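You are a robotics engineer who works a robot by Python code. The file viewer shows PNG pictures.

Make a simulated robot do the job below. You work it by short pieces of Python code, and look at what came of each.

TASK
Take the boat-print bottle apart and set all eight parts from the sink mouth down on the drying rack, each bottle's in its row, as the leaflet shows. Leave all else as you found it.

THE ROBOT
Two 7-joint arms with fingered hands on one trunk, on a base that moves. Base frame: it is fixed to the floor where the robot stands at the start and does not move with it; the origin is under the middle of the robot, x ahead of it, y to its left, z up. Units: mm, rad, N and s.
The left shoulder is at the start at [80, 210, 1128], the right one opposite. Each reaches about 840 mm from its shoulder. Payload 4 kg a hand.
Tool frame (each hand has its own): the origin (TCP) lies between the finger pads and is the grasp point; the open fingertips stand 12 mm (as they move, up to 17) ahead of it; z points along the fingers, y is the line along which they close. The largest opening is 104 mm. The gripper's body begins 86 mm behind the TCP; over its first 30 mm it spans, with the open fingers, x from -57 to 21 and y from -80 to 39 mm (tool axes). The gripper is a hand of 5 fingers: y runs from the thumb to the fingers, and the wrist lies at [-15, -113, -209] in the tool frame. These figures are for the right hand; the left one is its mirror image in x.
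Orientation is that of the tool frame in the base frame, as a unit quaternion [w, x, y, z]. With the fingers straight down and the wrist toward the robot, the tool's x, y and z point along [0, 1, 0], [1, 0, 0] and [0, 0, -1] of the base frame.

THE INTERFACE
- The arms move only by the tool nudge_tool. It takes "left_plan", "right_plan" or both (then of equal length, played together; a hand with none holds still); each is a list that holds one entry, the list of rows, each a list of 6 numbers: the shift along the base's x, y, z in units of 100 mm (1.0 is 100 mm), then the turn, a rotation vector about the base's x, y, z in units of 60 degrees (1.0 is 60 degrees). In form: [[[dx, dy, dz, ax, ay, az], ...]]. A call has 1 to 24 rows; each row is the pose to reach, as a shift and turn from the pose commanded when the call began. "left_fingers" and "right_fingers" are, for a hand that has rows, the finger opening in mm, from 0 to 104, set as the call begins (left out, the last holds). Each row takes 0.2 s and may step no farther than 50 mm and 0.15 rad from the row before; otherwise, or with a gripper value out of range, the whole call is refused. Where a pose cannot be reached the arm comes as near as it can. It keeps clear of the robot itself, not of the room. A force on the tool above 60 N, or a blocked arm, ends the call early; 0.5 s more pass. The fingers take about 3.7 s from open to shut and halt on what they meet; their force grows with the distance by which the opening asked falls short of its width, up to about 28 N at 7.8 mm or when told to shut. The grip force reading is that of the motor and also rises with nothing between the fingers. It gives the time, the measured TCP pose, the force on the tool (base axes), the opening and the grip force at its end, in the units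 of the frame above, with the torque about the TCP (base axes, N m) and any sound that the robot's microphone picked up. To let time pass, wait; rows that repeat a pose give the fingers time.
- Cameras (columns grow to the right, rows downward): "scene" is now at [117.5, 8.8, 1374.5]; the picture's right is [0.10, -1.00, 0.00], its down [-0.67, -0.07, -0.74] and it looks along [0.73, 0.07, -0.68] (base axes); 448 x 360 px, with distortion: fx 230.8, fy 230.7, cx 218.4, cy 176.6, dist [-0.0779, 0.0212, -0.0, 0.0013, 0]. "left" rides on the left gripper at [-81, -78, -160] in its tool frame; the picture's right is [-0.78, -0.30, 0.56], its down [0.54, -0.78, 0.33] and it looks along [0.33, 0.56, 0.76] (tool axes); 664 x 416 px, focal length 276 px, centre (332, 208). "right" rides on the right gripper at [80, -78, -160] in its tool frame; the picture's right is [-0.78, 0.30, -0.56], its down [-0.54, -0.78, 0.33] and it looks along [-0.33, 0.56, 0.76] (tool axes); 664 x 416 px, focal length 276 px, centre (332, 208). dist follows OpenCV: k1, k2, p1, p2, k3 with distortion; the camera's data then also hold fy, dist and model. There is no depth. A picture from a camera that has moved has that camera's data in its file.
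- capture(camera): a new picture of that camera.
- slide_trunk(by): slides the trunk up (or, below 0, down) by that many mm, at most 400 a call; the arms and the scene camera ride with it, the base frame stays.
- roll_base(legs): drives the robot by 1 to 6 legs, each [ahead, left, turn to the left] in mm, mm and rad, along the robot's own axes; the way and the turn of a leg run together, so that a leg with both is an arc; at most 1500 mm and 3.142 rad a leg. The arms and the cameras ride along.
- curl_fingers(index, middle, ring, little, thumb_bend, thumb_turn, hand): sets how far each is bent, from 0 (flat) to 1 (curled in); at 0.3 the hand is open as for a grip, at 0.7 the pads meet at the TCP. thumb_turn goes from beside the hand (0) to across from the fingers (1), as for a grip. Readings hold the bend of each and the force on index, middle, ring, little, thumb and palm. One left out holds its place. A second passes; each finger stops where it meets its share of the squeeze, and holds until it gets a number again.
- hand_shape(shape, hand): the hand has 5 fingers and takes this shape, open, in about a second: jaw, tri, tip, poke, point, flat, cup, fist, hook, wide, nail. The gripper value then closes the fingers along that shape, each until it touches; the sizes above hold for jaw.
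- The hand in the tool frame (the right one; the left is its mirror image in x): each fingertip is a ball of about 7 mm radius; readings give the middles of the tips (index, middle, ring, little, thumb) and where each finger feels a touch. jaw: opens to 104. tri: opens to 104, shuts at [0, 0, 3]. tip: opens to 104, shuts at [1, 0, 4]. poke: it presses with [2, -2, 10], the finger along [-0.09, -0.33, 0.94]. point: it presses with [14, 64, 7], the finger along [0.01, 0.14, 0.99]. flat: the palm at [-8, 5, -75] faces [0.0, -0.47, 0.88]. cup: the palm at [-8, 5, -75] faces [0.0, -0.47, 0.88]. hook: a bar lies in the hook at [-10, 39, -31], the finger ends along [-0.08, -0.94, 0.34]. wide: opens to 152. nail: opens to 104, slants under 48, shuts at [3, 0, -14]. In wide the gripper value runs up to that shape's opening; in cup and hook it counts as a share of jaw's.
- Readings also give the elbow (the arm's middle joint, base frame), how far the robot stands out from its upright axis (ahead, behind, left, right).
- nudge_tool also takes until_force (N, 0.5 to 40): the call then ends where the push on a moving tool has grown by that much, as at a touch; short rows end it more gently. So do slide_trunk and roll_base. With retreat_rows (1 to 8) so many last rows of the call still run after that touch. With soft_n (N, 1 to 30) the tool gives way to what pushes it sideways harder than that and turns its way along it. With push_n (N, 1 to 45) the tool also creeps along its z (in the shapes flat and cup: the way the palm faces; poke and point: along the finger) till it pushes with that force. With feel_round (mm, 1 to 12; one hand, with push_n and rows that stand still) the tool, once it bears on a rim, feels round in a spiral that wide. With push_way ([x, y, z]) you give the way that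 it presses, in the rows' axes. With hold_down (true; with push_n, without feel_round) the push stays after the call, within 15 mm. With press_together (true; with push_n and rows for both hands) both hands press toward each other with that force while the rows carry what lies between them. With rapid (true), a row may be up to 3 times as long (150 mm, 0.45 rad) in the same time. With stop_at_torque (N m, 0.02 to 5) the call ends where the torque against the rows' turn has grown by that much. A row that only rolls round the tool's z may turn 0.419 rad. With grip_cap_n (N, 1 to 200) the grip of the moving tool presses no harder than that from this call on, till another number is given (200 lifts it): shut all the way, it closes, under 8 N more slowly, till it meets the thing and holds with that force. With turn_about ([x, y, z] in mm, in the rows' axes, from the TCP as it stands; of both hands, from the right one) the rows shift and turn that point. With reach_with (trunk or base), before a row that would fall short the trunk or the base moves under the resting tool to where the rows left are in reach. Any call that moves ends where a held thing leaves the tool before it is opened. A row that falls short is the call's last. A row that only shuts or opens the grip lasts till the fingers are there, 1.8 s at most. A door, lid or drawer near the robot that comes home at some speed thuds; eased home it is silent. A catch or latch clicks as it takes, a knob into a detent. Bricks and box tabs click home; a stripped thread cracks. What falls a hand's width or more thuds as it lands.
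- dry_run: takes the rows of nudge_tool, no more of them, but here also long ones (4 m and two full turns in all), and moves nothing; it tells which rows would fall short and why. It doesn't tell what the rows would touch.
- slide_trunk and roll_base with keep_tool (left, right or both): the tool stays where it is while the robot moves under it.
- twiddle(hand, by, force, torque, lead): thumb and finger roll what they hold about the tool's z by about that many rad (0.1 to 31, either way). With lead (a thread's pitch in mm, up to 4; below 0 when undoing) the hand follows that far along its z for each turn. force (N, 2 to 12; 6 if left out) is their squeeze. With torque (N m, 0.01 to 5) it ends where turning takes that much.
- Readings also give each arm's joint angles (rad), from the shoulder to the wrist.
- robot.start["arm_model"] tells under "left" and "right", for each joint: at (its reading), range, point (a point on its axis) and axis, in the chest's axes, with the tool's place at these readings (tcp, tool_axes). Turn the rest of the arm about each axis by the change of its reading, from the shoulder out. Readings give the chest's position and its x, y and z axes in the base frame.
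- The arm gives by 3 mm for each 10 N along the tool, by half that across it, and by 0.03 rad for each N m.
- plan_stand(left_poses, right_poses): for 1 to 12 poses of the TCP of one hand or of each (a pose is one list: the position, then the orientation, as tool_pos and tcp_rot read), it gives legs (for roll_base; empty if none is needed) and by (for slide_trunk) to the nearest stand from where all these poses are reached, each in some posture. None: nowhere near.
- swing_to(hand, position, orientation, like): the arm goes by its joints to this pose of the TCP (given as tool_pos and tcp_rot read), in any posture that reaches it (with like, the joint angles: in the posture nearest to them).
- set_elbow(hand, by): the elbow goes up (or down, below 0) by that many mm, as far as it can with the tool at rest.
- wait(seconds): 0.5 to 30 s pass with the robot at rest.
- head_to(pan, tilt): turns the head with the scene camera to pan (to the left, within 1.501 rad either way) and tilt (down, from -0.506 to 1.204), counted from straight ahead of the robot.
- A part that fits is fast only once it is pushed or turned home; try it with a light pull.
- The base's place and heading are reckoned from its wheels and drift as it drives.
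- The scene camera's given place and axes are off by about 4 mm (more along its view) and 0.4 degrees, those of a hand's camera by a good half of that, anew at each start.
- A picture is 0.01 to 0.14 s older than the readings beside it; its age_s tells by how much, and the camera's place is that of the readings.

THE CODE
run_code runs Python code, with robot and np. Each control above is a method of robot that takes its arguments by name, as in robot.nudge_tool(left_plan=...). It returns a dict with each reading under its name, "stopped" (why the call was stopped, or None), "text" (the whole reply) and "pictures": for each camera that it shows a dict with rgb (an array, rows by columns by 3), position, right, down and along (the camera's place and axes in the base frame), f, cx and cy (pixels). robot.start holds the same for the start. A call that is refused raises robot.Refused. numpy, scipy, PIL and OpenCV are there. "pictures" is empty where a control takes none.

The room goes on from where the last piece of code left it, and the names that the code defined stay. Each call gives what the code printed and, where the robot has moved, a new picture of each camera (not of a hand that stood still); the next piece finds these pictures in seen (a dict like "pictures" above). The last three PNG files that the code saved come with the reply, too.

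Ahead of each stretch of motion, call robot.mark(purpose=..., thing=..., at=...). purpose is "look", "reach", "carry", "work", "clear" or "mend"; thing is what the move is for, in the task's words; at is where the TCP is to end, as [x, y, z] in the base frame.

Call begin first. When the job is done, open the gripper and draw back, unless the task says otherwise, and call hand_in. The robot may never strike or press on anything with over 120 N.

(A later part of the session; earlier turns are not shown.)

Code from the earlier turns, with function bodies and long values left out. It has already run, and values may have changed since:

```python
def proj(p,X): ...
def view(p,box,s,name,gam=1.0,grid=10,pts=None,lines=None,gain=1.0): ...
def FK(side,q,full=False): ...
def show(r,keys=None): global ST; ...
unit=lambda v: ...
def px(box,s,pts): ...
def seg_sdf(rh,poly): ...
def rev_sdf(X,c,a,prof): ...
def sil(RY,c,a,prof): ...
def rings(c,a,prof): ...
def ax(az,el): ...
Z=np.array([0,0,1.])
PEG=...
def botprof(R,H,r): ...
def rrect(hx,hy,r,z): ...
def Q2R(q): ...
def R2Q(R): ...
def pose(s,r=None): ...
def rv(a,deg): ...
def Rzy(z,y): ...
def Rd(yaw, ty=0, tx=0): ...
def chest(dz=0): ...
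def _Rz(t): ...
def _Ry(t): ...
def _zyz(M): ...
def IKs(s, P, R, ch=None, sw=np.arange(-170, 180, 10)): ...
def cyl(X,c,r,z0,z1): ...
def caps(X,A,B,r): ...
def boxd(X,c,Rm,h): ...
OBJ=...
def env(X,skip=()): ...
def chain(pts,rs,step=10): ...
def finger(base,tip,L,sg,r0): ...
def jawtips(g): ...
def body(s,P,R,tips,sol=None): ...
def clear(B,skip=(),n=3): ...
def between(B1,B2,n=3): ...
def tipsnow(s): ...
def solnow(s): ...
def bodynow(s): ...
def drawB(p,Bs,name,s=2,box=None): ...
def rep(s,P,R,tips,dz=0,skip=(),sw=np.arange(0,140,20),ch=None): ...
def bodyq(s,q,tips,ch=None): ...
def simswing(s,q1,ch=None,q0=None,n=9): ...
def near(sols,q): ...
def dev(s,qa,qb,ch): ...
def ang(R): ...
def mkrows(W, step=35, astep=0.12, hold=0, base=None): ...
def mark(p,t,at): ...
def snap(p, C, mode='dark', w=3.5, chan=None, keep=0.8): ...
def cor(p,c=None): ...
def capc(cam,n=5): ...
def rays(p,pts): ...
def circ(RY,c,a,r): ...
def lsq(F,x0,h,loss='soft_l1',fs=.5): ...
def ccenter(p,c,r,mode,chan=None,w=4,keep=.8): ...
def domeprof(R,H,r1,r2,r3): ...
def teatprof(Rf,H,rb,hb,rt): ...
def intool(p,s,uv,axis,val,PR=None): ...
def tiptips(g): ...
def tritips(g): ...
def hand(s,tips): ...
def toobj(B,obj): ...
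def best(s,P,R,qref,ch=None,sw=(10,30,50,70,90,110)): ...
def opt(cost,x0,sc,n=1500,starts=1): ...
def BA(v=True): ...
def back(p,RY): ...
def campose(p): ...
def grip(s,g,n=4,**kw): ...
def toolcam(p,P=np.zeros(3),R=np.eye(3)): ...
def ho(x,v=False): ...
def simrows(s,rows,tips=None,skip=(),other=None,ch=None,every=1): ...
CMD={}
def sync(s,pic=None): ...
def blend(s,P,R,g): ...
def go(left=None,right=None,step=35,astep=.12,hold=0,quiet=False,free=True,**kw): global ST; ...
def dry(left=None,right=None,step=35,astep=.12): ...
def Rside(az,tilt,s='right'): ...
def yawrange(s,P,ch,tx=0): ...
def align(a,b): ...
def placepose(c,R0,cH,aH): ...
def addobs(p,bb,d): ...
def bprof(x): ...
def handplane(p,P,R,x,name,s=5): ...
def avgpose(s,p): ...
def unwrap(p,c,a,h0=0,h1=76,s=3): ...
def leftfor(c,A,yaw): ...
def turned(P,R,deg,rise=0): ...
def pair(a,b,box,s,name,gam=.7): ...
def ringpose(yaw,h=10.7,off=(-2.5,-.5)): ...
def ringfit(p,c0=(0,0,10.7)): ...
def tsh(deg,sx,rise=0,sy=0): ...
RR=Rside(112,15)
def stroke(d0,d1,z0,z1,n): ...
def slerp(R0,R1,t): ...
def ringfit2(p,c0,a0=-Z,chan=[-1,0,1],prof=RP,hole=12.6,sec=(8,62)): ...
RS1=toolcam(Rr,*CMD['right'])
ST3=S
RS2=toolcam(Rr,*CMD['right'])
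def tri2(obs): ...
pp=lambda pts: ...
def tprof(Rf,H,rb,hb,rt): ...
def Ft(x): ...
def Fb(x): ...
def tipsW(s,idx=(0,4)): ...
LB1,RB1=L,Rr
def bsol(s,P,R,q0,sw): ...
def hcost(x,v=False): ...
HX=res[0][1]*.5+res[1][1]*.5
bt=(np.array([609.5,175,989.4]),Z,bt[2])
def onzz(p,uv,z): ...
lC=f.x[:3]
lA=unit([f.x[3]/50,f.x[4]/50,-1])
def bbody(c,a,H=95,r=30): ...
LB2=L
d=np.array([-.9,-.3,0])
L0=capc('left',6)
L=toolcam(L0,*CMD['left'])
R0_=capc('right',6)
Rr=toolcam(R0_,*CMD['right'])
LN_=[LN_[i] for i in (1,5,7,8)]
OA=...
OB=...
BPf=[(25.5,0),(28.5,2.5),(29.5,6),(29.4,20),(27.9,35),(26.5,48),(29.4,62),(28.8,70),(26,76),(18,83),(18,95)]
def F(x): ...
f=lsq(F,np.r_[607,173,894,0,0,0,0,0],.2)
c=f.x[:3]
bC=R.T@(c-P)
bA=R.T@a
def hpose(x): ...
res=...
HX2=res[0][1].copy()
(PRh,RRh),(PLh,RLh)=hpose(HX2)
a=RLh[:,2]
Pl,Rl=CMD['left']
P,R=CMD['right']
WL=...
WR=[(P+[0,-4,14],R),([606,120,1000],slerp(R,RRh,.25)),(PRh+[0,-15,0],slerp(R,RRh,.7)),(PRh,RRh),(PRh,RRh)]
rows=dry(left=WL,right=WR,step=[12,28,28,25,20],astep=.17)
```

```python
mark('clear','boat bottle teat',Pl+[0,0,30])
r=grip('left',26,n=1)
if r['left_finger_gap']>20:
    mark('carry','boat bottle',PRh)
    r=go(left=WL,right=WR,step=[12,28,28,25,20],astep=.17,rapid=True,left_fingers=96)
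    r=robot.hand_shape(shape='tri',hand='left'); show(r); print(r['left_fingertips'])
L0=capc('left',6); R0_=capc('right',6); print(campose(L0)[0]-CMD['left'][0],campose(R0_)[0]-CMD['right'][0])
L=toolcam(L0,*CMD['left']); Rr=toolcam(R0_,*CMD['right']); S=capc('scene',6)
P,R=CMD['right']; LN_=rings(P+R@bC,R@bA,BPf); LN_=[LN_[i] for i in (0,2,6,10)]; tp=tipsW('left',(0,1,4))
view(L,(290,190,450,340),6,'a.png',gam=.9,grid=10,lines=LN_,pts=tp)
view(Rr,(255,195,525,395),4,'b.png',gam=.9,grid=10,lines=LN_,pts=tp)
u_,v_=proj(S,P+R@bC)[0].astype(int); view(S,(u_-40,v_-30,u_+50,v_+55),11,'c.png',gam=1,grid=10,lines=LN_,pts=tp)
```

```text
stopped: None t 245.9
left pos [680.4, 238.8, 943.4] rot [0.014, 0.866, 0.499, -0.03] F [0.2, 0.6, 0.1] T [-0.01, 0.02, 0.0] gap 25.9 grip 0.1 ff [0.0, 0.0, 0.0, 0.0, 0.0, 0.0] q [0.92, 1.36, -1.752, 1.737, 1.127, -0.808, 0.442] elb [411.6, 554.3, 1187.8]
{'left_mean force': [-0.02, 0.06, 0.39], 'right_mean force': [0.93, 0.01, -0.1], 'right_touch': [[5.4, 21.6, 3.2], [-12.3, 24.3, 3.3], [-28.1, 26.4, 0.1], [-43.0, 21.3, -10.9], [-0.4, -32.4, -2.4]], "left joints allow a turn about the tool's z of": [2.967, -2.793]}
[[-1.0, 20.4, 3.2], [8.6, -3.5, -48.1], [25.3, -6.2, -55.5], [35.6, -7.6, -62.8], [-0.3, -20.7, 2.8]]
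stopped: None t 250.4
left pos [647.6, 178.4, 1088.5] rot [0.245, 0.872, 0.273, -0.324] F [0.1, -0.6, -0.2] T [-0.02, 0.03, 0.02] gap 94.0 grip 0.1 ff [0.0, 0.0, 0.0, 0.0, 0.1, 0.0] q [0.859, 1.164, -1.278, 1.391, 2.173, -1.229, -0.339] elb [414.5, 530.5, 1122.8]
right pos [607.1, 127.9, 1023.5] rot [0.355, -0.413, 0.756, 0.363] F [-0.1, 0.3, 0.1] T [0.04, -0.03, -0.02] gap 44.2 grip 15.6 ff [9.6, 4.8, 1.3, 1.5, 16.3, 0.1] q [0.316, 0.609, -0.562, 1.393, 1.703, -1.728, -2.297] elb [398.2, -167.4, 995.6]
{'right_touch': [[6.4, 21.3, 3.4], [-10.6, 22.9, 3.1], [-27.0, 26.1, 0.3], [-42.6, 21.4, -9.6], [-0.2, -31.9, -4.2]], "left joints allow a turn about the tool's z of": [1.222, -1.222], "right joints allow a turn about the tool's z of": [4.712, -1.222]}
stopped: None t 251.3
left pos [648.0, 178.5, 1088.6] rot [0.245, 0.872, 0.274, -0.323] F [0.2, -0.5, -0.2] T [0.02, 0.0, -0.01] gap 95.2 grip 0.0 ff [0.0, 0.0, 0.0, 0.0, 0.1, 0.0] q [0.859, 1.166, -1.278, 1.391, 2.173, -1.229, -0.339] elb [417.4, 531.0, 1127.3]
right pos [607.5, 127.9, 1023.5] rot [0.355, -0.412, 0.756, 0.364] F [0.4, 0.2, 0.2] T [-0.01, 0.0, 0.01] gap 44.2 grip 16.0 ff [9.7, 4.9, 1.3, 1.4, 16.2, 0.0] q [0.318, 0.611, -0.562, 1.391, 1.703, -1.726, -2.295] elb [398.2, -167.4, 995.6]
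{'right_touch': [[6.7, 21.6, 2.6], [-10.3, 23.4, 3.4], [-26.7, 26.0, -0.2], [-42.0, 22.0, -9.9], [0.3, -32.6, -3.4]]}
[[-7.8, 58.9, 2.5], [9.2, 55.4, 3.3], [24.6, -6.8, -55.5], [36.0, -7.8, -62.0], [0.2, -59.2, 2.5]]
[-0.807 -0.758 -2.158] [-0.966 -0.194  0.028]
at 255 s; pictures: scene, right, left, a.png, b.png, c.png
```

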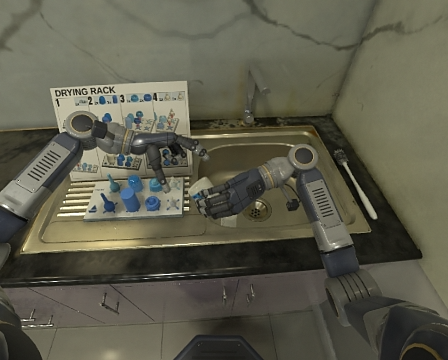

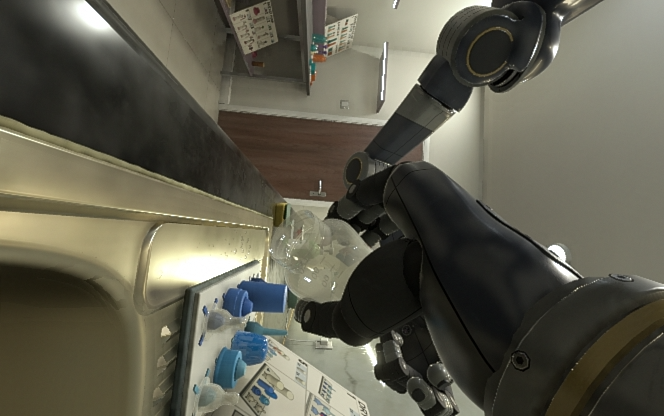

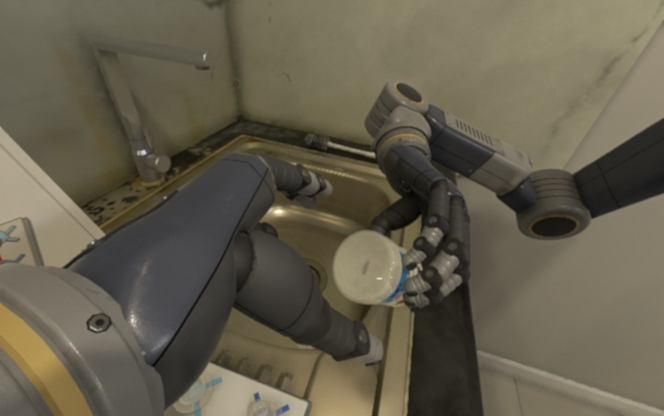

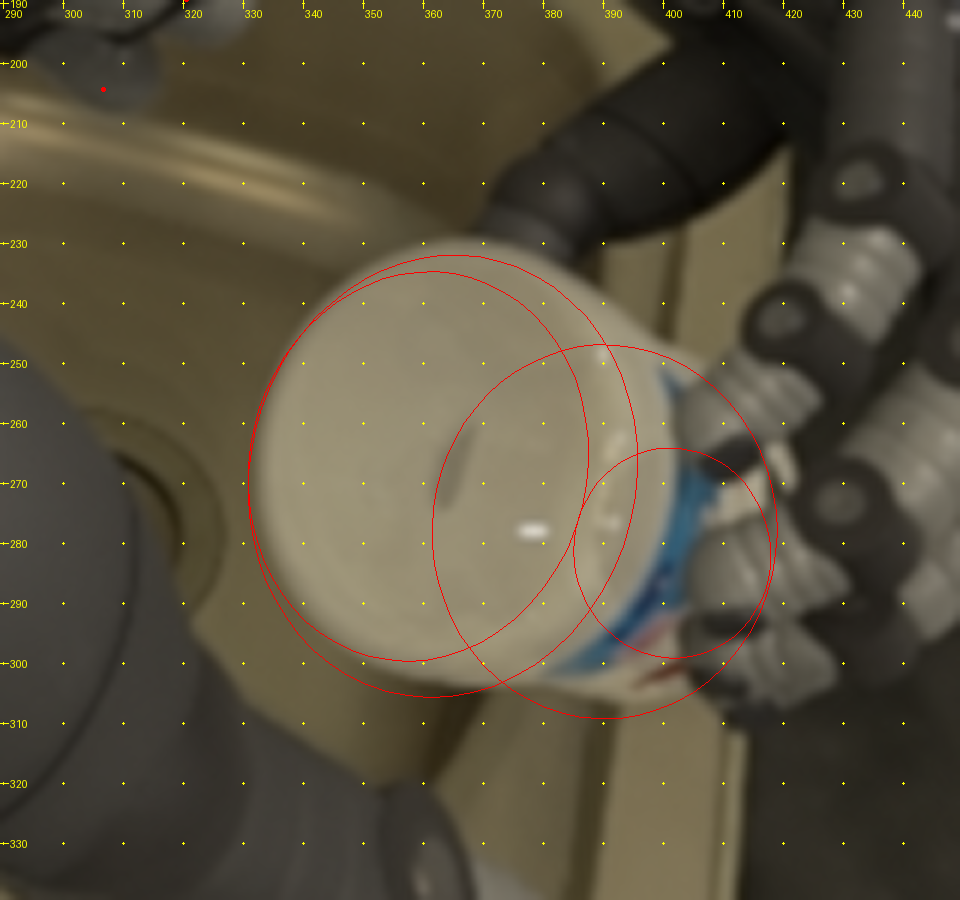

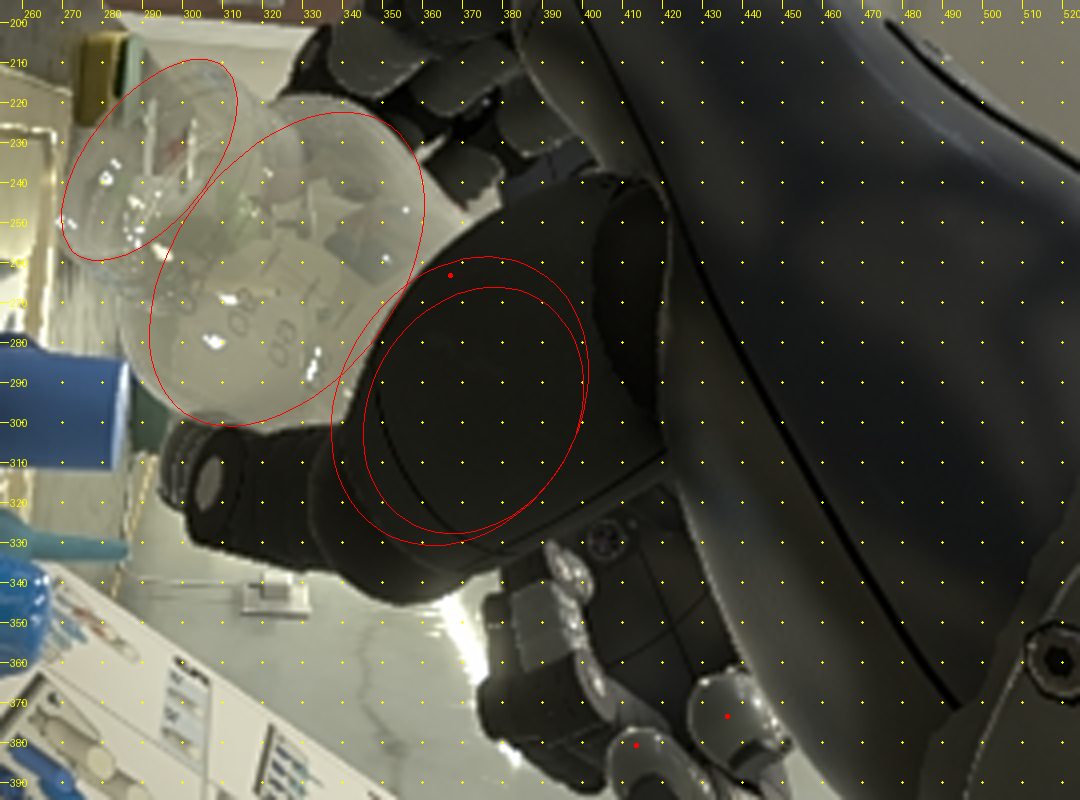

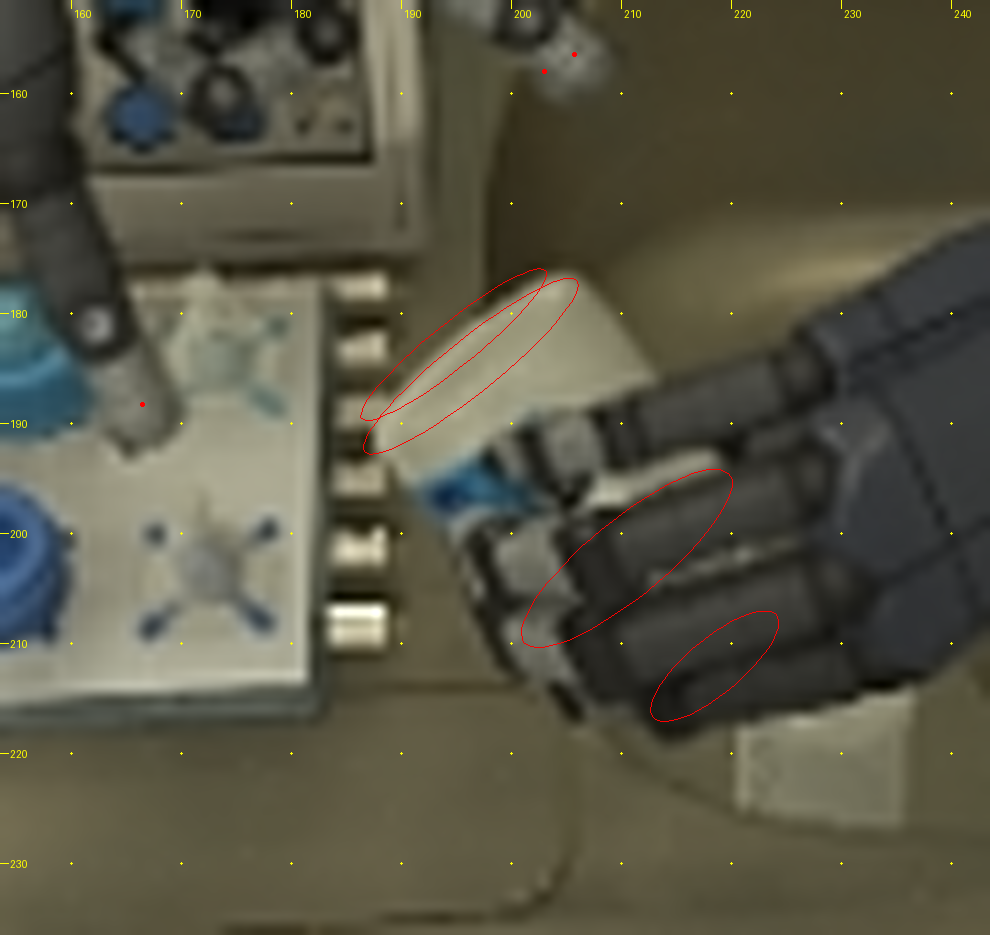

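```python
PLg=PLh+RLh@[-1.4,2.4,2]
mark('reach','boat bottle',PLg)
r=go(left=[(PLg-a*22,RLh),(PLg,RLh)],step=[13,8],left_fingers=72)
L=toolcam(capc('left',6),*CMD['left']); view(L,(270,190,450,340),6,'a.png',gam=.9,grid=10,lines=rings(PLg-a*9,a,BPf)[2:3],pts=tipsW('left',(0,1,4)))
S=capc('scene',6); view(S,(u_-40,v_-30,u_+50,v_+55),11,'c.png',gam=1,grid=10,pts=tipsW('left',(0,1,4)))
if np.linalg.norm(r['left_ft_force'])<2.5 and max(r['left_finger forces'])<.5:
    r=grip('left',0,n=2,grip_cap_n=12); show(r,['right'])
```

```text
stopped: None t 256.2
left pos [630.1, 147.2, 1056.6] rot [0.243, 0.875, 0.273, -0.318] F [-0.1, 0.1, -0.2] T [0.0, 0.0, -0.03] gap 73.8 grip 0.1 ff [0.0, 0.0, 0.0, 0.1, 0.1, 0.0] q [0.859, 1.094, -1.349, 1.477, 2.101, -1.126, -0.33] elb [408.3, 525.1, 1106.6]
{'right_touch': [[5.7, 22.1, 3.0], [-11.1, 23.6, 2.4], [-27.9, 26.1, -0.2], [-42.6, 22.1, -9.2], [0.2, -31.8, -2.5]], "left joints allow a turn about the tool's z of": [1.396, -3.142]}
stopped: None t 258.1
left pos [631.5, 147.8, 1056.7] rot [0.243, 0.875, 0.273, -0.318] F [-0.2, -0.6, 0.4] T [0.0, 0.01, -0.01] gap 48.3 grip 12.0 ff [6.5, 5.6, 0.0, 0.0, 11.2, 0.1] q [0.859, 1.094, -1.349, 1.475, 2.101, -1.126, -0.332] elb [407.2, 524.2, 1106.9]
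{'left_mean force': [0.28, -0.25, -0.01], 'left_touch': [[-7.7, 27.0, 3.2], [7.0, 26.0, 4.1], None, None, [0.4, -29.9, 3.3]], 'right_mean force': [-0.4, 0.24, 0.06], 'right_touch': [[5.0, 22.0, 3.1], [-11.6, 23.4, 3.2], [-28.5, 25.6, 1.0], [-42.1, 21.3, -10.4], [0.2, -31.0, -3.1]], "left joints allow a turn about the tool's z of": [1.396, -3.142]}
[[-9.1, 30.1, 4.0], [9.6, 29.6, 4.3], [25.3, -7.2, -62.5], [35.6, -6.5, -68.2], [0.4, -35.4, 3.5]]
stopped: None t 258.1
right pos [607.3, 128.0, 1023.5] rot [0.355, -0.413, 0.756, 0.363] F [-0.7, 0.3, -0.9] T [0.0, -0.06, 0.03] gap 44.2 grip 16.0 ff [9.7, 5.3, 1.8, 1.3, 15.9, 0.0] q [0.316, 0.609, -0.562, 1.391, 1.702, -1.726, -2.299] elb [398.2, -167.4, 995.6]
{'left_mean force': [0.28, -0.25, -0.01], 'left_touch': [[-7.7, 27.0, 3.2], [7.0, 26.0, 4.1], None, None, [0.4, -29.9, 3.3]], 'right_mean force': [-0.4, 0.24, 0.06], 'right_touch': [[5.0, 22.0, 3.1], [-11.6, 23.4, 3.2], [-28.5, 25.6, 1.0], [-42.1, 21.3, -10.4], [0.2, -31.0, -3.1]], "left joints allow a turn about the tool's z of": [1.396, -3.142]}
at 258 s; pictures: scene, left, a.png, c.png
```

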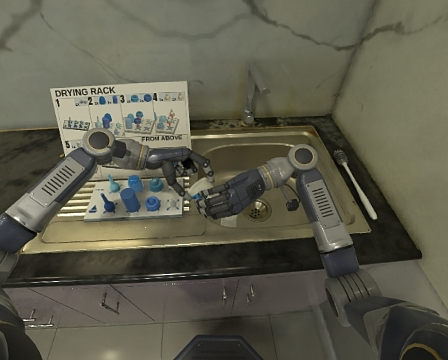

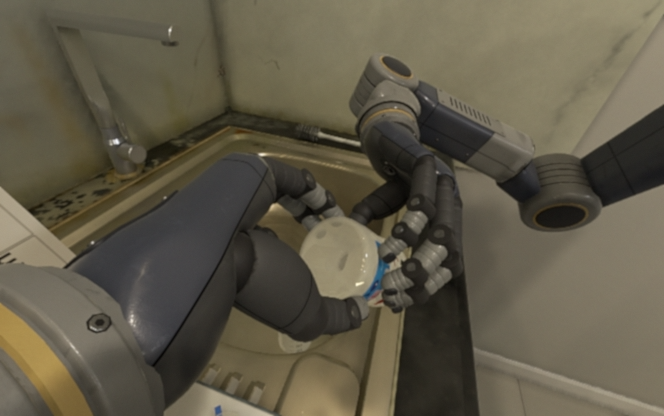

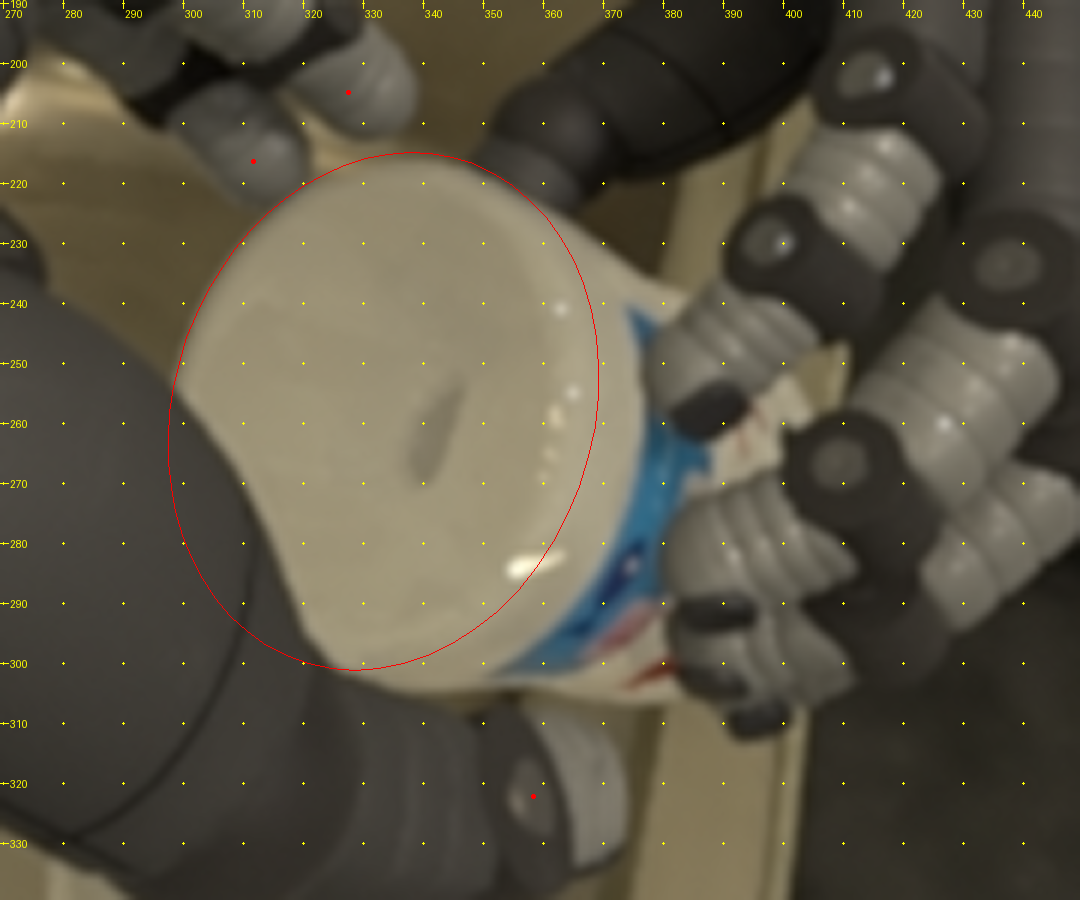

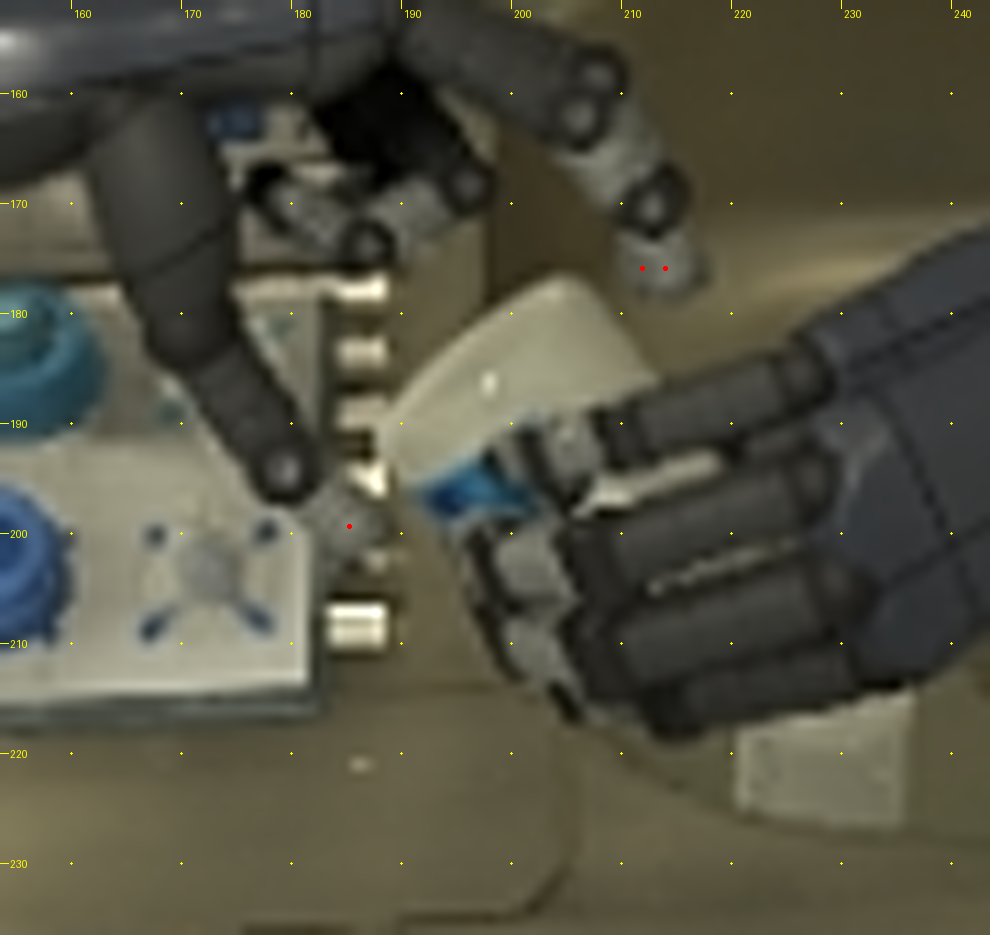

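```python
r=grip('right',80,n=1); show(r,['left'])
view(LB1,(510,125,620,240),9,'a.png',gam=.9,grid=10)
view(RS2,(5,0,235,100),5,'b.png',gam=.8,grid=10)
view(ST3,(212,195,248,235),22,'c.png',gam=.9,grid=10)
```

```text
stopped: None t 259.2
right pos [607.5, 127.8, 1023.5] rot [0.355, -0.412, 0.756, 0.364] F [0.0, 0.1, -0.1] T [-0.02, 0.0, 0.02] gap 82.5 grip 0.1 ff [0.1, 0.0, 0.0, 0.0, 0.0, 0.1] q [0.318, 0.609, -0.562, 1.389, 1.703, -1.726, -2.299] elb [398.2, -167.4, 995.6]
{'left_mean force': [0.38, -0.3, 0.11], 'left_touch': [[-9.5, 25.6, 4.7], [7.8, 25.7, 3.4], None, None, [0.4, -30.2, 2.9]], 'right_mean force': [-0.25, 0.52, -0.02], "right joints allow a turn about the tool's z of": [4.712, -1.222]}
[[6.0, 46.1, 3.9], [-10.1, 46.9, 4.1], [-27.0, 47.3, 0.5], [-43.1, 48.2, -15.1], [-0.3, -49.3, 3.1]]
stopped: None t 259.2
left pos [631.3, 148.0, 1056.7] rot [0.243, 0.875, 0.273, -0.318] F [-0.1, -0.7, -0.8] T [0.01, 0.02, 0.01] gap 47.9 grip 11.8 ff [6.3, 5.2, 0.1, 0.0, 11.9, 0.0] q [0.86, 1.094, -1.349, 1.475, 2.101, -1.126, -0.333] elb [405.0, 523.0, 1108.5]
{'left_mean force': [0.38, -0.3, 0.11], 'left_touch': [[-9.5, 25.6, 4.7], [7.8, 25.7, 3.4], None, None, [0.4, -30.2, 2.9]], 'right_mean force': [-0.25, 0.52, -0.02], "right joints allow a turn about the tool's z of": [4.712, -1.222]}
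at 259 s; pictures: scene, right, a.png, b.png, c.png
```

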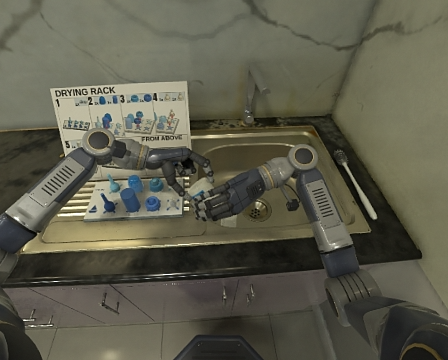

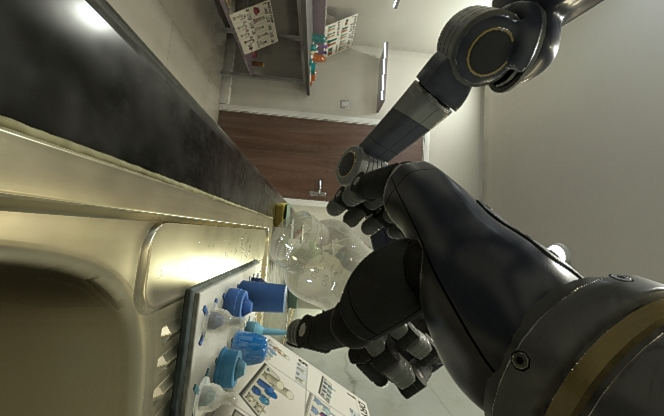

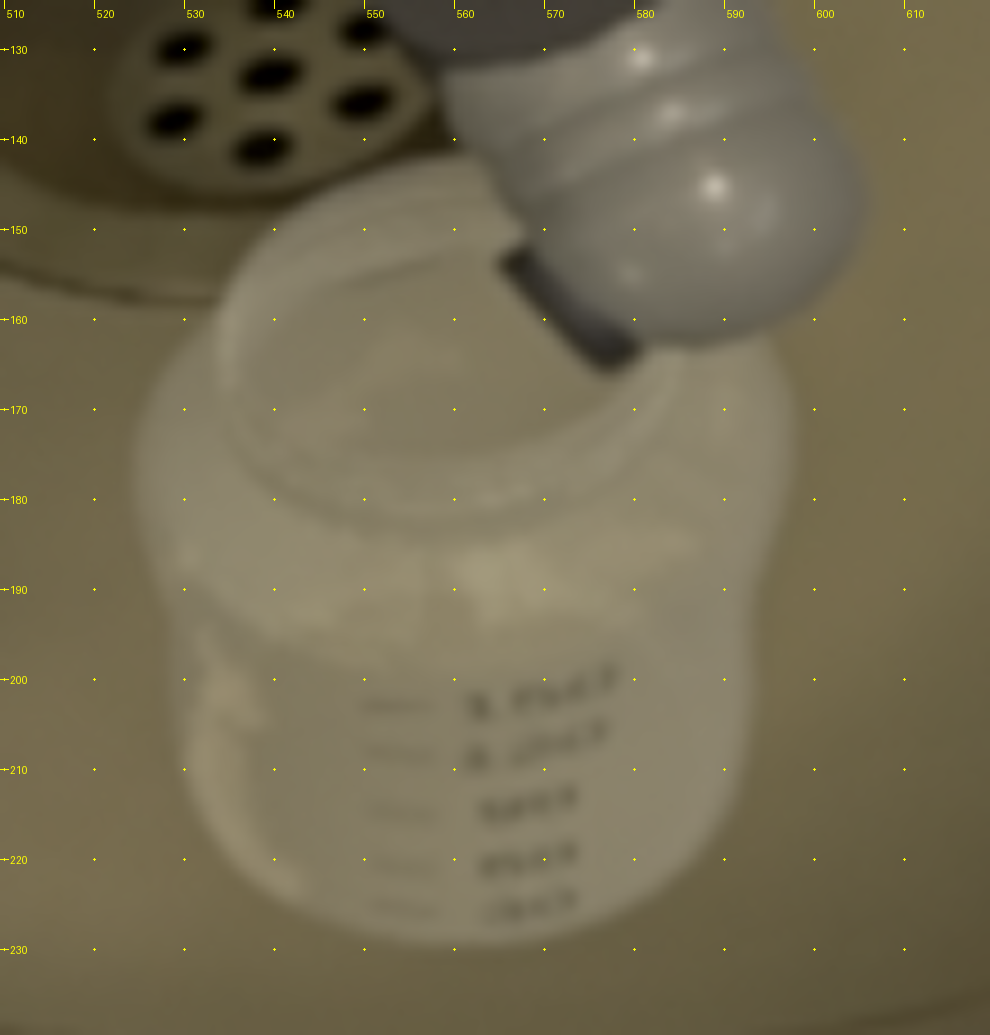

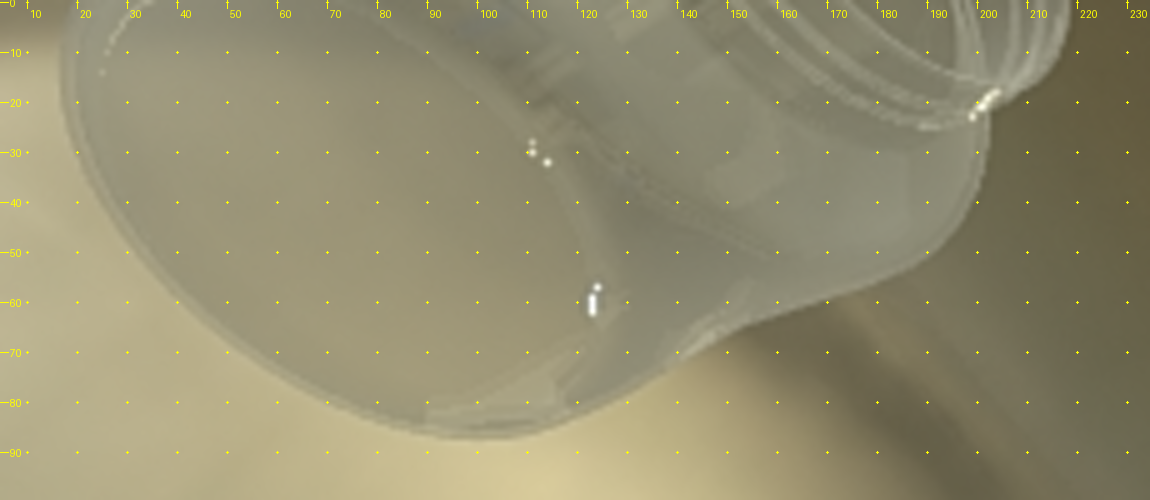

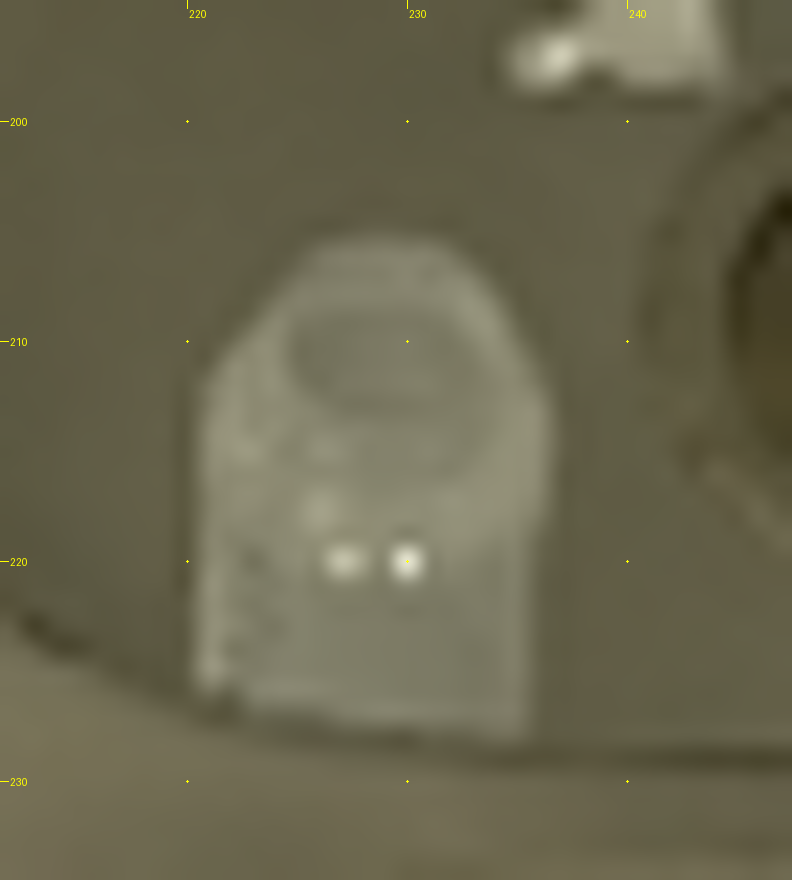

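```python
O1=rays(LB1,px((510,125),9,[(440,153),(340,180),(250,250),(215,320),(160,385),(134,470),(155,580),(170,680),(195,810),(290,905),(460,945),(620,912),(720,820),(752,700),(758,580),(795,440),(770,350)]))
O2=rays(RS2,px((5,0),5,[(60,60),(85,180),(200,320),(350,410),(490,440),(600,412),(740,330),(860,287),(950,238),(988,160),(1045,80),(1070,20)]))
O3=rays(ST3,px((212,195),22,[(385,232),(305,252),(205,380),(195,520),(192,650),(465,252),(552,410),(540,560),(532,700)]))
O4=rays(RS1,px((0,0),8,[(270,57),(120,85),(20,170),(480,78),(650,120),(800,250),(890,400),(905,490),(880,610),(800,720),(600,815),(450,895),(300,922),(100,890)]))
def bprof(R_,H,rn,rw): return [(R_-4,0),(R_-1,2.5),(R_,6),(R_,H*.22),((R_+rw)/2,H*.38),(rw,H*.5),(R_,H*.68),(R_-.4,H-24),(R_-3.3,H-19),(rn,H-12),(rn,H)]
def F(x):
    pr=bprof(*x[3:7]); c=x[:3]
    return np.r_[sil(O1,c+x[7:10],Z,pr),sil(O2,c+x[10:13],Z,pr),.5*sil(O3,c+x[13:16],Z,pr),sil(O4,c+x[16:19],Z,pr),x[7:19]*.3,(c[2]-740)*.7]
f=lsq(F,np.r_[705,65,740,27.5,108,18,25,np.zeros(12)],.2); print(f.x,np.abs(f.fun).mean())
PBc=f.x[:3]; PBp=bprof(*f.x[3:7]); PBH=f.x[4]; OBJ['pbottle']=(list(PBc[:2]),f.x[3],740,740+PBH)
GP=PBc+Z*(PBH-7)
for yw in range(0,121,15):
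    R_=Rd(yw); P_=GP-R_@[0,0,3.8]; sl=[o for o in IKs('right',P_,R_,None,[20,50]) if o['q'][5]<0]
    print(yw,clear(body('right',P_,R_,tritips(54)),('pbottle',),1),[(o['q'].round(1).tolist(),clear({'f':body('right',P_,R_,tritips(54),o)['fore']},(),1)[0][0]) for o in sl])
qR1=np.array([.5,.6,-.8,1.3,1.,-1.1,-.5])
def hpose(x):
    c=x[:3]; a=ax(x[3],x[4])
    R_=rv(a,np.degrees(x[5]))@align(Z,a)@Rd(60); P_=c+a*(PBH-3.2)
    RL=rv(a,np.degrees(x[6]))@align(-Z,a)@Rd(-45); PL=c+a*9
    return (P_,R_),(PL,RL)
qR0=qR1; sk=('pbottle',); OBJ['pbF']=(list(PEG['bF']),30,909,1008)
res=opt(lambda x:hcost(x)+max(0,645-x[0])*.01+max(0,x[1]-200)*.005,lambda k:[660,170,1060,np.radians(-100-10*k),np.radians(-5*k),np.radians([0,40,80,120,-40,60][k]),0],[50,50,50,.4,.4,.6,.6],n=300,starts=6)
for c_,x in res: print(round(c_,2),end=' '); hcost(x,True)
```

```text
[705.315  64.779 739.627  27.669 108.853  19.297  26.35   -2.905   0.933  -0.09    1.673  -1.293  -0.556  -0.539   0.792  -0.089   0.879  -0.533  -1.589] 0.2623783020692447
0 [(46.6, 'thb', 'counter')] [([0.1, 0.5, -0.7, 1.4, -0.1, -1.3, 0.7], 46.2), ([0.4, 0.8, -1.4, 1.4, 0.2, -1.3, 1.0], 74.4)]
15 [(50.5, 'thb', 'counter')] [([0.2, 0.5, -0.8, 1.5, 0.1, -1.2, 0.3], 46.3), ([0.5, 0.8, -1.4, 1.5, 0.3, -1.1, 0.7], 75.6)]
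30 [(52.8, 'idx', 'counter')] [([0.2, 0.5, -0.7, 1.4, 0.3, -1.1, -0.0], 45.8), ([0.5, 0.8, -1.4, 1.4, 0.6, -1.0, 0.3], 76.9)]
45 [(42.7, 'idx', 'counter')] [([0.2, 0.5, -0.7, 1.4, 0.5, -1.2, -0.4], 44.9), ([0.5, 0.8, -1.3, 1.4, 0.8, -1.0, -0.1], 78.7)]
60 [(35.5, 'idx', 'counter')] [([0.2, 0.6, -0.6, 1.3, 0.7, -1.2, -0.7], 45.4), ([0.5, 0.8, -1.3, 1.3, 1.1, -1.0, -0.5], 81.2)]
75 [(31.6, 'idx', 'counter')] [([0.2, 0.6, -0.5, 1.1, 0.9, -1.3, -1.0], 48.6), ([0.4, 0.9, -1.2, 1.1, 1.3, -1.1, -0.9], 86.8)]
90 [(30.0, 'mid', 'counter')] [([0.1, 0.7, -0.5, 1.0, 0.9, -1.5, -1.3], 57.4), ([0.3, 0.9, -1.1, 1.0, 1.4, -1.2, -1.2], 95.4)]
105 [(28.6, 'mid', 'counter')] [([0.0, 0.8, -0.4, 0.8, 1.0, -1.6, -1.6], 73.5), ([0.2, 1.0, -1.0, 0.8, 1.4, -1.4, -1.5], 106.4)]
120 [(29.1, 'mid', 'counter')] [([-0.0, 1.0, -0.4, 0.6, 0.9, -1.7, -1.8], 98.7), ([0.1, 1.1, -1.0, 0.6, 1.5, -1.5, -1.8], 98.7)]
1.53 [ 726.  114. 1065.] [-90.  15. -35. -89.] R 15 [ 0.61  0.5  -0.52  1.45  1.69 -1.08 -0.17] 0.53 L 65 [ 0.85  0.98 -1.54  1.45  2.24 -0.53  1.04] 0.98 (80.8, 'mid', 'idx') (46.8, 'wrist', 'pcF')
1.55 [ 728.  196. 1111.] [-83.  -6. -49. -42.] R 15 [ 0.38  0.5  -0.51  1.33  1.82 -0.91  0.16] 0.67 L 40 [ 1.05  0.68 -1.24  1.62  1.86 -0.57  0.23] 0.79 (73.8, 'thb', 'thb') (45.1, 'fore', 'counter')
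1.64 [ 685.  179. 1139.] [-91.  19. -13. -58.] R 15 [ 0.48  0.55 -0.5   1.65  1.71 -1.02 -0.34] 0.6 L 40 [ 1.13  0.64 -1.34  1.68  2.12 -0.65  0.61] 0.89 (79.1, 'mid', 'idx') (49.5, 'wrist', 'pbF')
1.68 [ 677.  180. 1146.] [-93.  14.  -3. -69.] R 15 [ 0.5   0.5  -0.54  1.59  1.96 -1.03 -0.7 ] 0.68 L 65 [ 1.17  1.03 -1.55  1.74  2.32 -0.54  0.83] 0.82 (85.4, 'rng', 'idx') (67.9, 'fore', 'counter')
1.81 [ 693.  205. 1076.] [-96. -32. 197. -24.] R 40 [ 0.67  0.66 -1.14  1.2   2.08 -1.19  1.66] 1.3 L 65 [ 1.11  1.07 -1.47  1.61  2.02 -0.7   0.04] 0.45 (82.7, 'mid', 'thb') (48.4, 'fore', 'counter')
2.2 [ 645.  190. 1116.] [-112.   14.   88.  -60.] R 40 [ 0.72  0.87 -0.99  1.58  2.18 -1.43 -2.4 ] 1.3 L 65 [ 1.06  1.05 -1.46  1.49  2.41 -1.08  0.81] 0.79 (74.4, 'mid', 'thb') (56.2, 'wrist', 'pbF')
at 259 s; pictures: none, as the robot has not moved
```

```python
OBJ['pbF']=(list(PEG['bF']),6,909,980)
Pl,Rl=CMD['left']; P,R=CMD['right']
mC=np.array([0,-1,86.]); mA=-Z.astype(float)   # mouth centre and up-axis (mouth->bottom) in the left tool
PH,RH=placepose(np.r_[PEG['bF'],990],Rd(-45),mC,mA)
RPb=Rd(45); PPb=GP-RPb@[0,-.5,3.8]
zr=R[:,2]; print(zr)
WL=[(Pl+zr*24+[0,0,6],Rl),([632,235,1095],slerp(Rl,RH,.4)),([652,360,1100],slerp(Rl,RH,.92)),(PH+[0,-8,10],RH),(PH,RH)]
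WR=[(P-zr*34,R),([665,65,1005],slerp(R,RPb,.25)),([700,62,945],slerp(R,RPb,.78)),(PPb+[0,0,62],RPb),(PPb+[0,0,50],RPb)]
rows=dry(left=WL,right=WR,step=[12,24,28,24,12],astep=.17); simrows('right',rows['right'],every=3); simrows('left',rows['left'],every=3)
for a_,b in zip(rows['left'],rows['right']):
    BB=bbody(a_[0]-a_[1][:,2]*9,a_[1][:,2]); BLf=body('left',*a_,tritips(50))
    print(between({**BLf,**BB},body('right',*b,jawtips(82)),1),clear(BB,(),1))
```

```text
[ 0.24   0.843 -0.482]
19 rows: ['every row is in reach']
0 [ 605.  118. 1029.] sw 20 [ 0.36  0.62 -0.59  1.4   1.73 -1.73 -2.29] dq 0.04 mg 0.28 [(60.6, 'fore', 'counter'), (129.7, 'thb', 'ptF')] 
3 [ 616.   90. 1031.] sw 20 [ 0.44  0.62 -0.6   1.43  1.73 -1.72 -2.19] dq 0.07 mg 0.28 [(63.9, 'fore', 'counter'), (157.4, 'thb', 'ptF')] 
6 [ 665.   65. 1005.] sw 20 [ 0.49  0.62 -0.59  1.39  1.61 -1.57 -1.96] dq 0.08 mg 0.43 [(63.5, 'fore', 'counter'), (126.6, 'thb', 'pbottle')] 
9 [680.  64. 979.] sw 20 [ 0.53  0.55 -0.67  1.53  1.35 -1.36 -1.51] dq 0.16 mg 0.65 [(66.2, 'fore', 'counter'), (101.7, 'thb', 'pbottle')] 
12 [695.  62. 954.] sw 20 [ 0.45  0.54 -0.69  1.59  0.99 -1.26 -0.98] dq 0.18 mg 0.74 [(65.8, 'fore', 'counter'), (82.8, 'thb', 'pbottle')] 
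15 [704.  64. 920.] sw 20 [ 0.28  0.57 -0.65  1.53  0.65 -1.3  -0.46] dq 0.16 mg 0.71 [(53.0, 'idx', 'counter'), (59.4, 'thb', 'pbottle')] 
18 [706.  65. 895.] sw 20 [ 0.23  0.57 -0.64  1.46  0.55 -1.3  -0.32] dq 0.02 mg 0.71 [(39.4, 'idx', 'pbottle'), (48.7, 'idx', 'counter')] 
0 [ 632.  155. 1056.] sw 60 [ 0.85  1.07 -1.31  1.44  2.08 -1.17 -0.34] dq 0.05 mg 0.78 [(106.8, 'lit', 'ptF'), (119.7, 'flange', 'pcF')] 
3 [ 635.  185. 1063.] sw 60 [ 0.9   1.11 -1.27  1.47  2.03 -1.23 -0.32] dq 0.06 mg 0.78 [(105.3, 'thb', 'ptF'), (124.6, 'lit', 'ptB')] 
6 [ 632.  235. 1095.] sw 60 [ 0.99  1.22 -1.17  1.61  1.87 -1.33 -0.2 ] dq 0.05 mg 0.68 [(131.5, 'mid', 'ptF'), (136.5, 'thb', 'pcF')] 
9 [ 641.  289. 1097.] sw 60 [ 1.05  1.27 -1.13  1.62  1.77 -1.4  -0.25] dq 0.03 mg 0.61 [(114.8, 'thb', 'pcF'), (133.5, 'mid', 'ptF')] 
12 [ 649.  342. 1099.] sw 60 [ 1.12  1.3  -1.09  1.64  1.66 -1.45 -0.31] dq 0.04 mg 0.56 [(111.1, 'mid', 'pcF'), (124.7, 'thb', 'pbF')] 
15 [ 661.  401. 1091.] sw 60 [ 1.18  1.31 -1.09  1.57  1.61 -1.46 -0.46] dq 0.06 mg 0.54 [(100.8, 'thb', 'pbF'), (102.5, 'mid', 'pcF')] 
18 [ 665.  429. 1076.] sw 60 [ 1.21  1.29 -1.11  1.52  1.6  -1.45 -0.56] dq 0.02 mg 0.56 [(88.0, 'mid', 'pbF'), (89.8, 'idx', 'pcF')] 
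[(5.6, 'bottle', 'thb')] [(80.1, 'bottle', 'counter')]
[(12.0, 'bottle', 'thb')] [(78.3, 'bottle', 'counter')]
[(22.1, 'bottle', 'thb')] [(76.4, 'bottle', 'counter')]
[(16.5, 'bottle', 'mid')] [(82.7, 'bottle', 'ptF')]
[(20.2, 'bottle', 'mid')] [(75.6, 'bottle', 'ptF')]
[(41.7, 'bottle', 'mid')] [(70.3, 'bottle', 'ptF')]
[(71.9, 'bottle', 'mid')] [(69.4, 'bottle', 'ptF')]
[(92.5, 'bottle', 'mid')] [(62.9, 'bottle', 'ptF')]
[(113.3, 'bottle', 'idx')] [(60.1, 'bottle', 'ptF')]
[(133.8, 'bottle', 'idx')] [(61.0, 'bottle', 'ptF')]
[(153.1, 'bottle', 'idx')] [(48.2, 'bottle', 'pcF')]
[(172.3, 'bottle', 'idx')] [(35.6, 'bottle', 'pcF')]
[(193.3, 'bottle', 'idx')] [(28.3, 'bottle', 'pcF')]
[(216.1, 'bottle', 'idx')] [(27.1, 'bottle', 'pcF')]
[(238.6, 'bottle', 'idx')] [(22.4, 'bottle', 'pcF')]
[(262.4, 'bottle', 'idx')] [(21.1, 'bottle', 'pbF')]
[(287.6, 'bottle', 'idx')] [(10.1, 'bottle', 'pbF')]
[(291.6, 'bottle', 'idx')] [(5.0, 'bottle', 'pbF')]
[(295.6, 'bottle', 'idx')] [(0.0, 'bottle', 'pbF')]
at 259 s; pictures: scene
```

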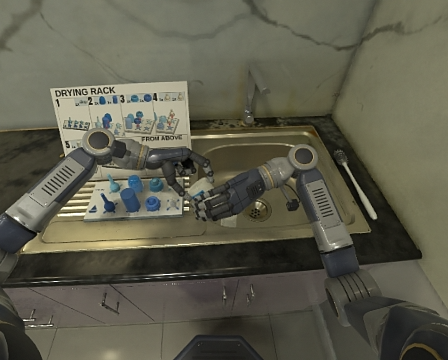

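```python
mark('carry','boat bottle',np.r_[PEG['bF'],998])
r=go(left=WL,right=WR,step=[12,24,28,24,12],astep=.17,rapid=True); print(r['left_fingertips'])
L0=capc('left',6); L=toolcam(L0,*CMD['left']); Rr=toolcam(capc('right',6),*CMD['right']); S=capc('scene',8)
Pl,Rl=CMD['left']; print(campose(L0)[0]-Pl)
LN_=rings(Pl+Rl@[0,-1,-9],Rl[:,2],BPf); LN_=[LN_[i] for i in (2,7,10)]+rings(np.r_[PEG['bF'],912],Z,[(14,0),(3,64)])
view(L,(285,200,445,340),7,'a.png',gam=1.0,grid=10,lines=LN_)
u_,v_=proj(S,np.r_[PEG['bF'],1000])[0].astype(int); view(S,(u_-50,v_-60,u_+40,v_+45),10,'c.png',gam=1,grid=10,lines=LN_)
```

```text
stopped: None t 264.1
left pos [664.7, 429.7, 1075.8] rot [0.001, 0.923, 0.384, 0.001] F [0.2, 0.2, 0.0] T [-0.01, 0.04, 0.03] gap 48.0 grip 12.0 ff [6.5, 5.4, 0.1, 0.1, 12.1, 0.0] q [1.295, 1.464, -1.321, 1.543, 1.794, -1.26, -0.574] elb [314.8, 601.1, 1210.8]
right pos [706.5, 65.7, 895.5] rot [0.0, 0.383, 0.924, -0.002] F [0.9, 0.4, 0.3] T [0.0, 0.0, -0.01] gap 81.7 grip 0.1 ff [0.0, 0.1, 0.0, 0.0, 0.0, 0.0] q [0.22, 0.56, -0.63, 1.471, 0.541, -1.306, -0.323] elb [391.3, -156.3, 986.8]
{'left_touch': [[-9.0, 25.5, 4.4], [6.4, 25.6, 4.2], None, None, [-1.4, -30.3, 3.0]], "left joints allow a turn about the tool's z of": [1.92, -2.793], "right joints allow a turn about the tool's z of": [2.967, -1.92]}
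[[-9.1, 30.1, 4.0], [9.6, 29.6, 4.3], [24.1, -3.6, -65.2], [36.4, -5.2, -69.6], [0.4, -35.4, 3.5]]
[ 1.044 -0.618 -1.078]
at 264 s; pictures: scene, right, left, a.png, c.png
```

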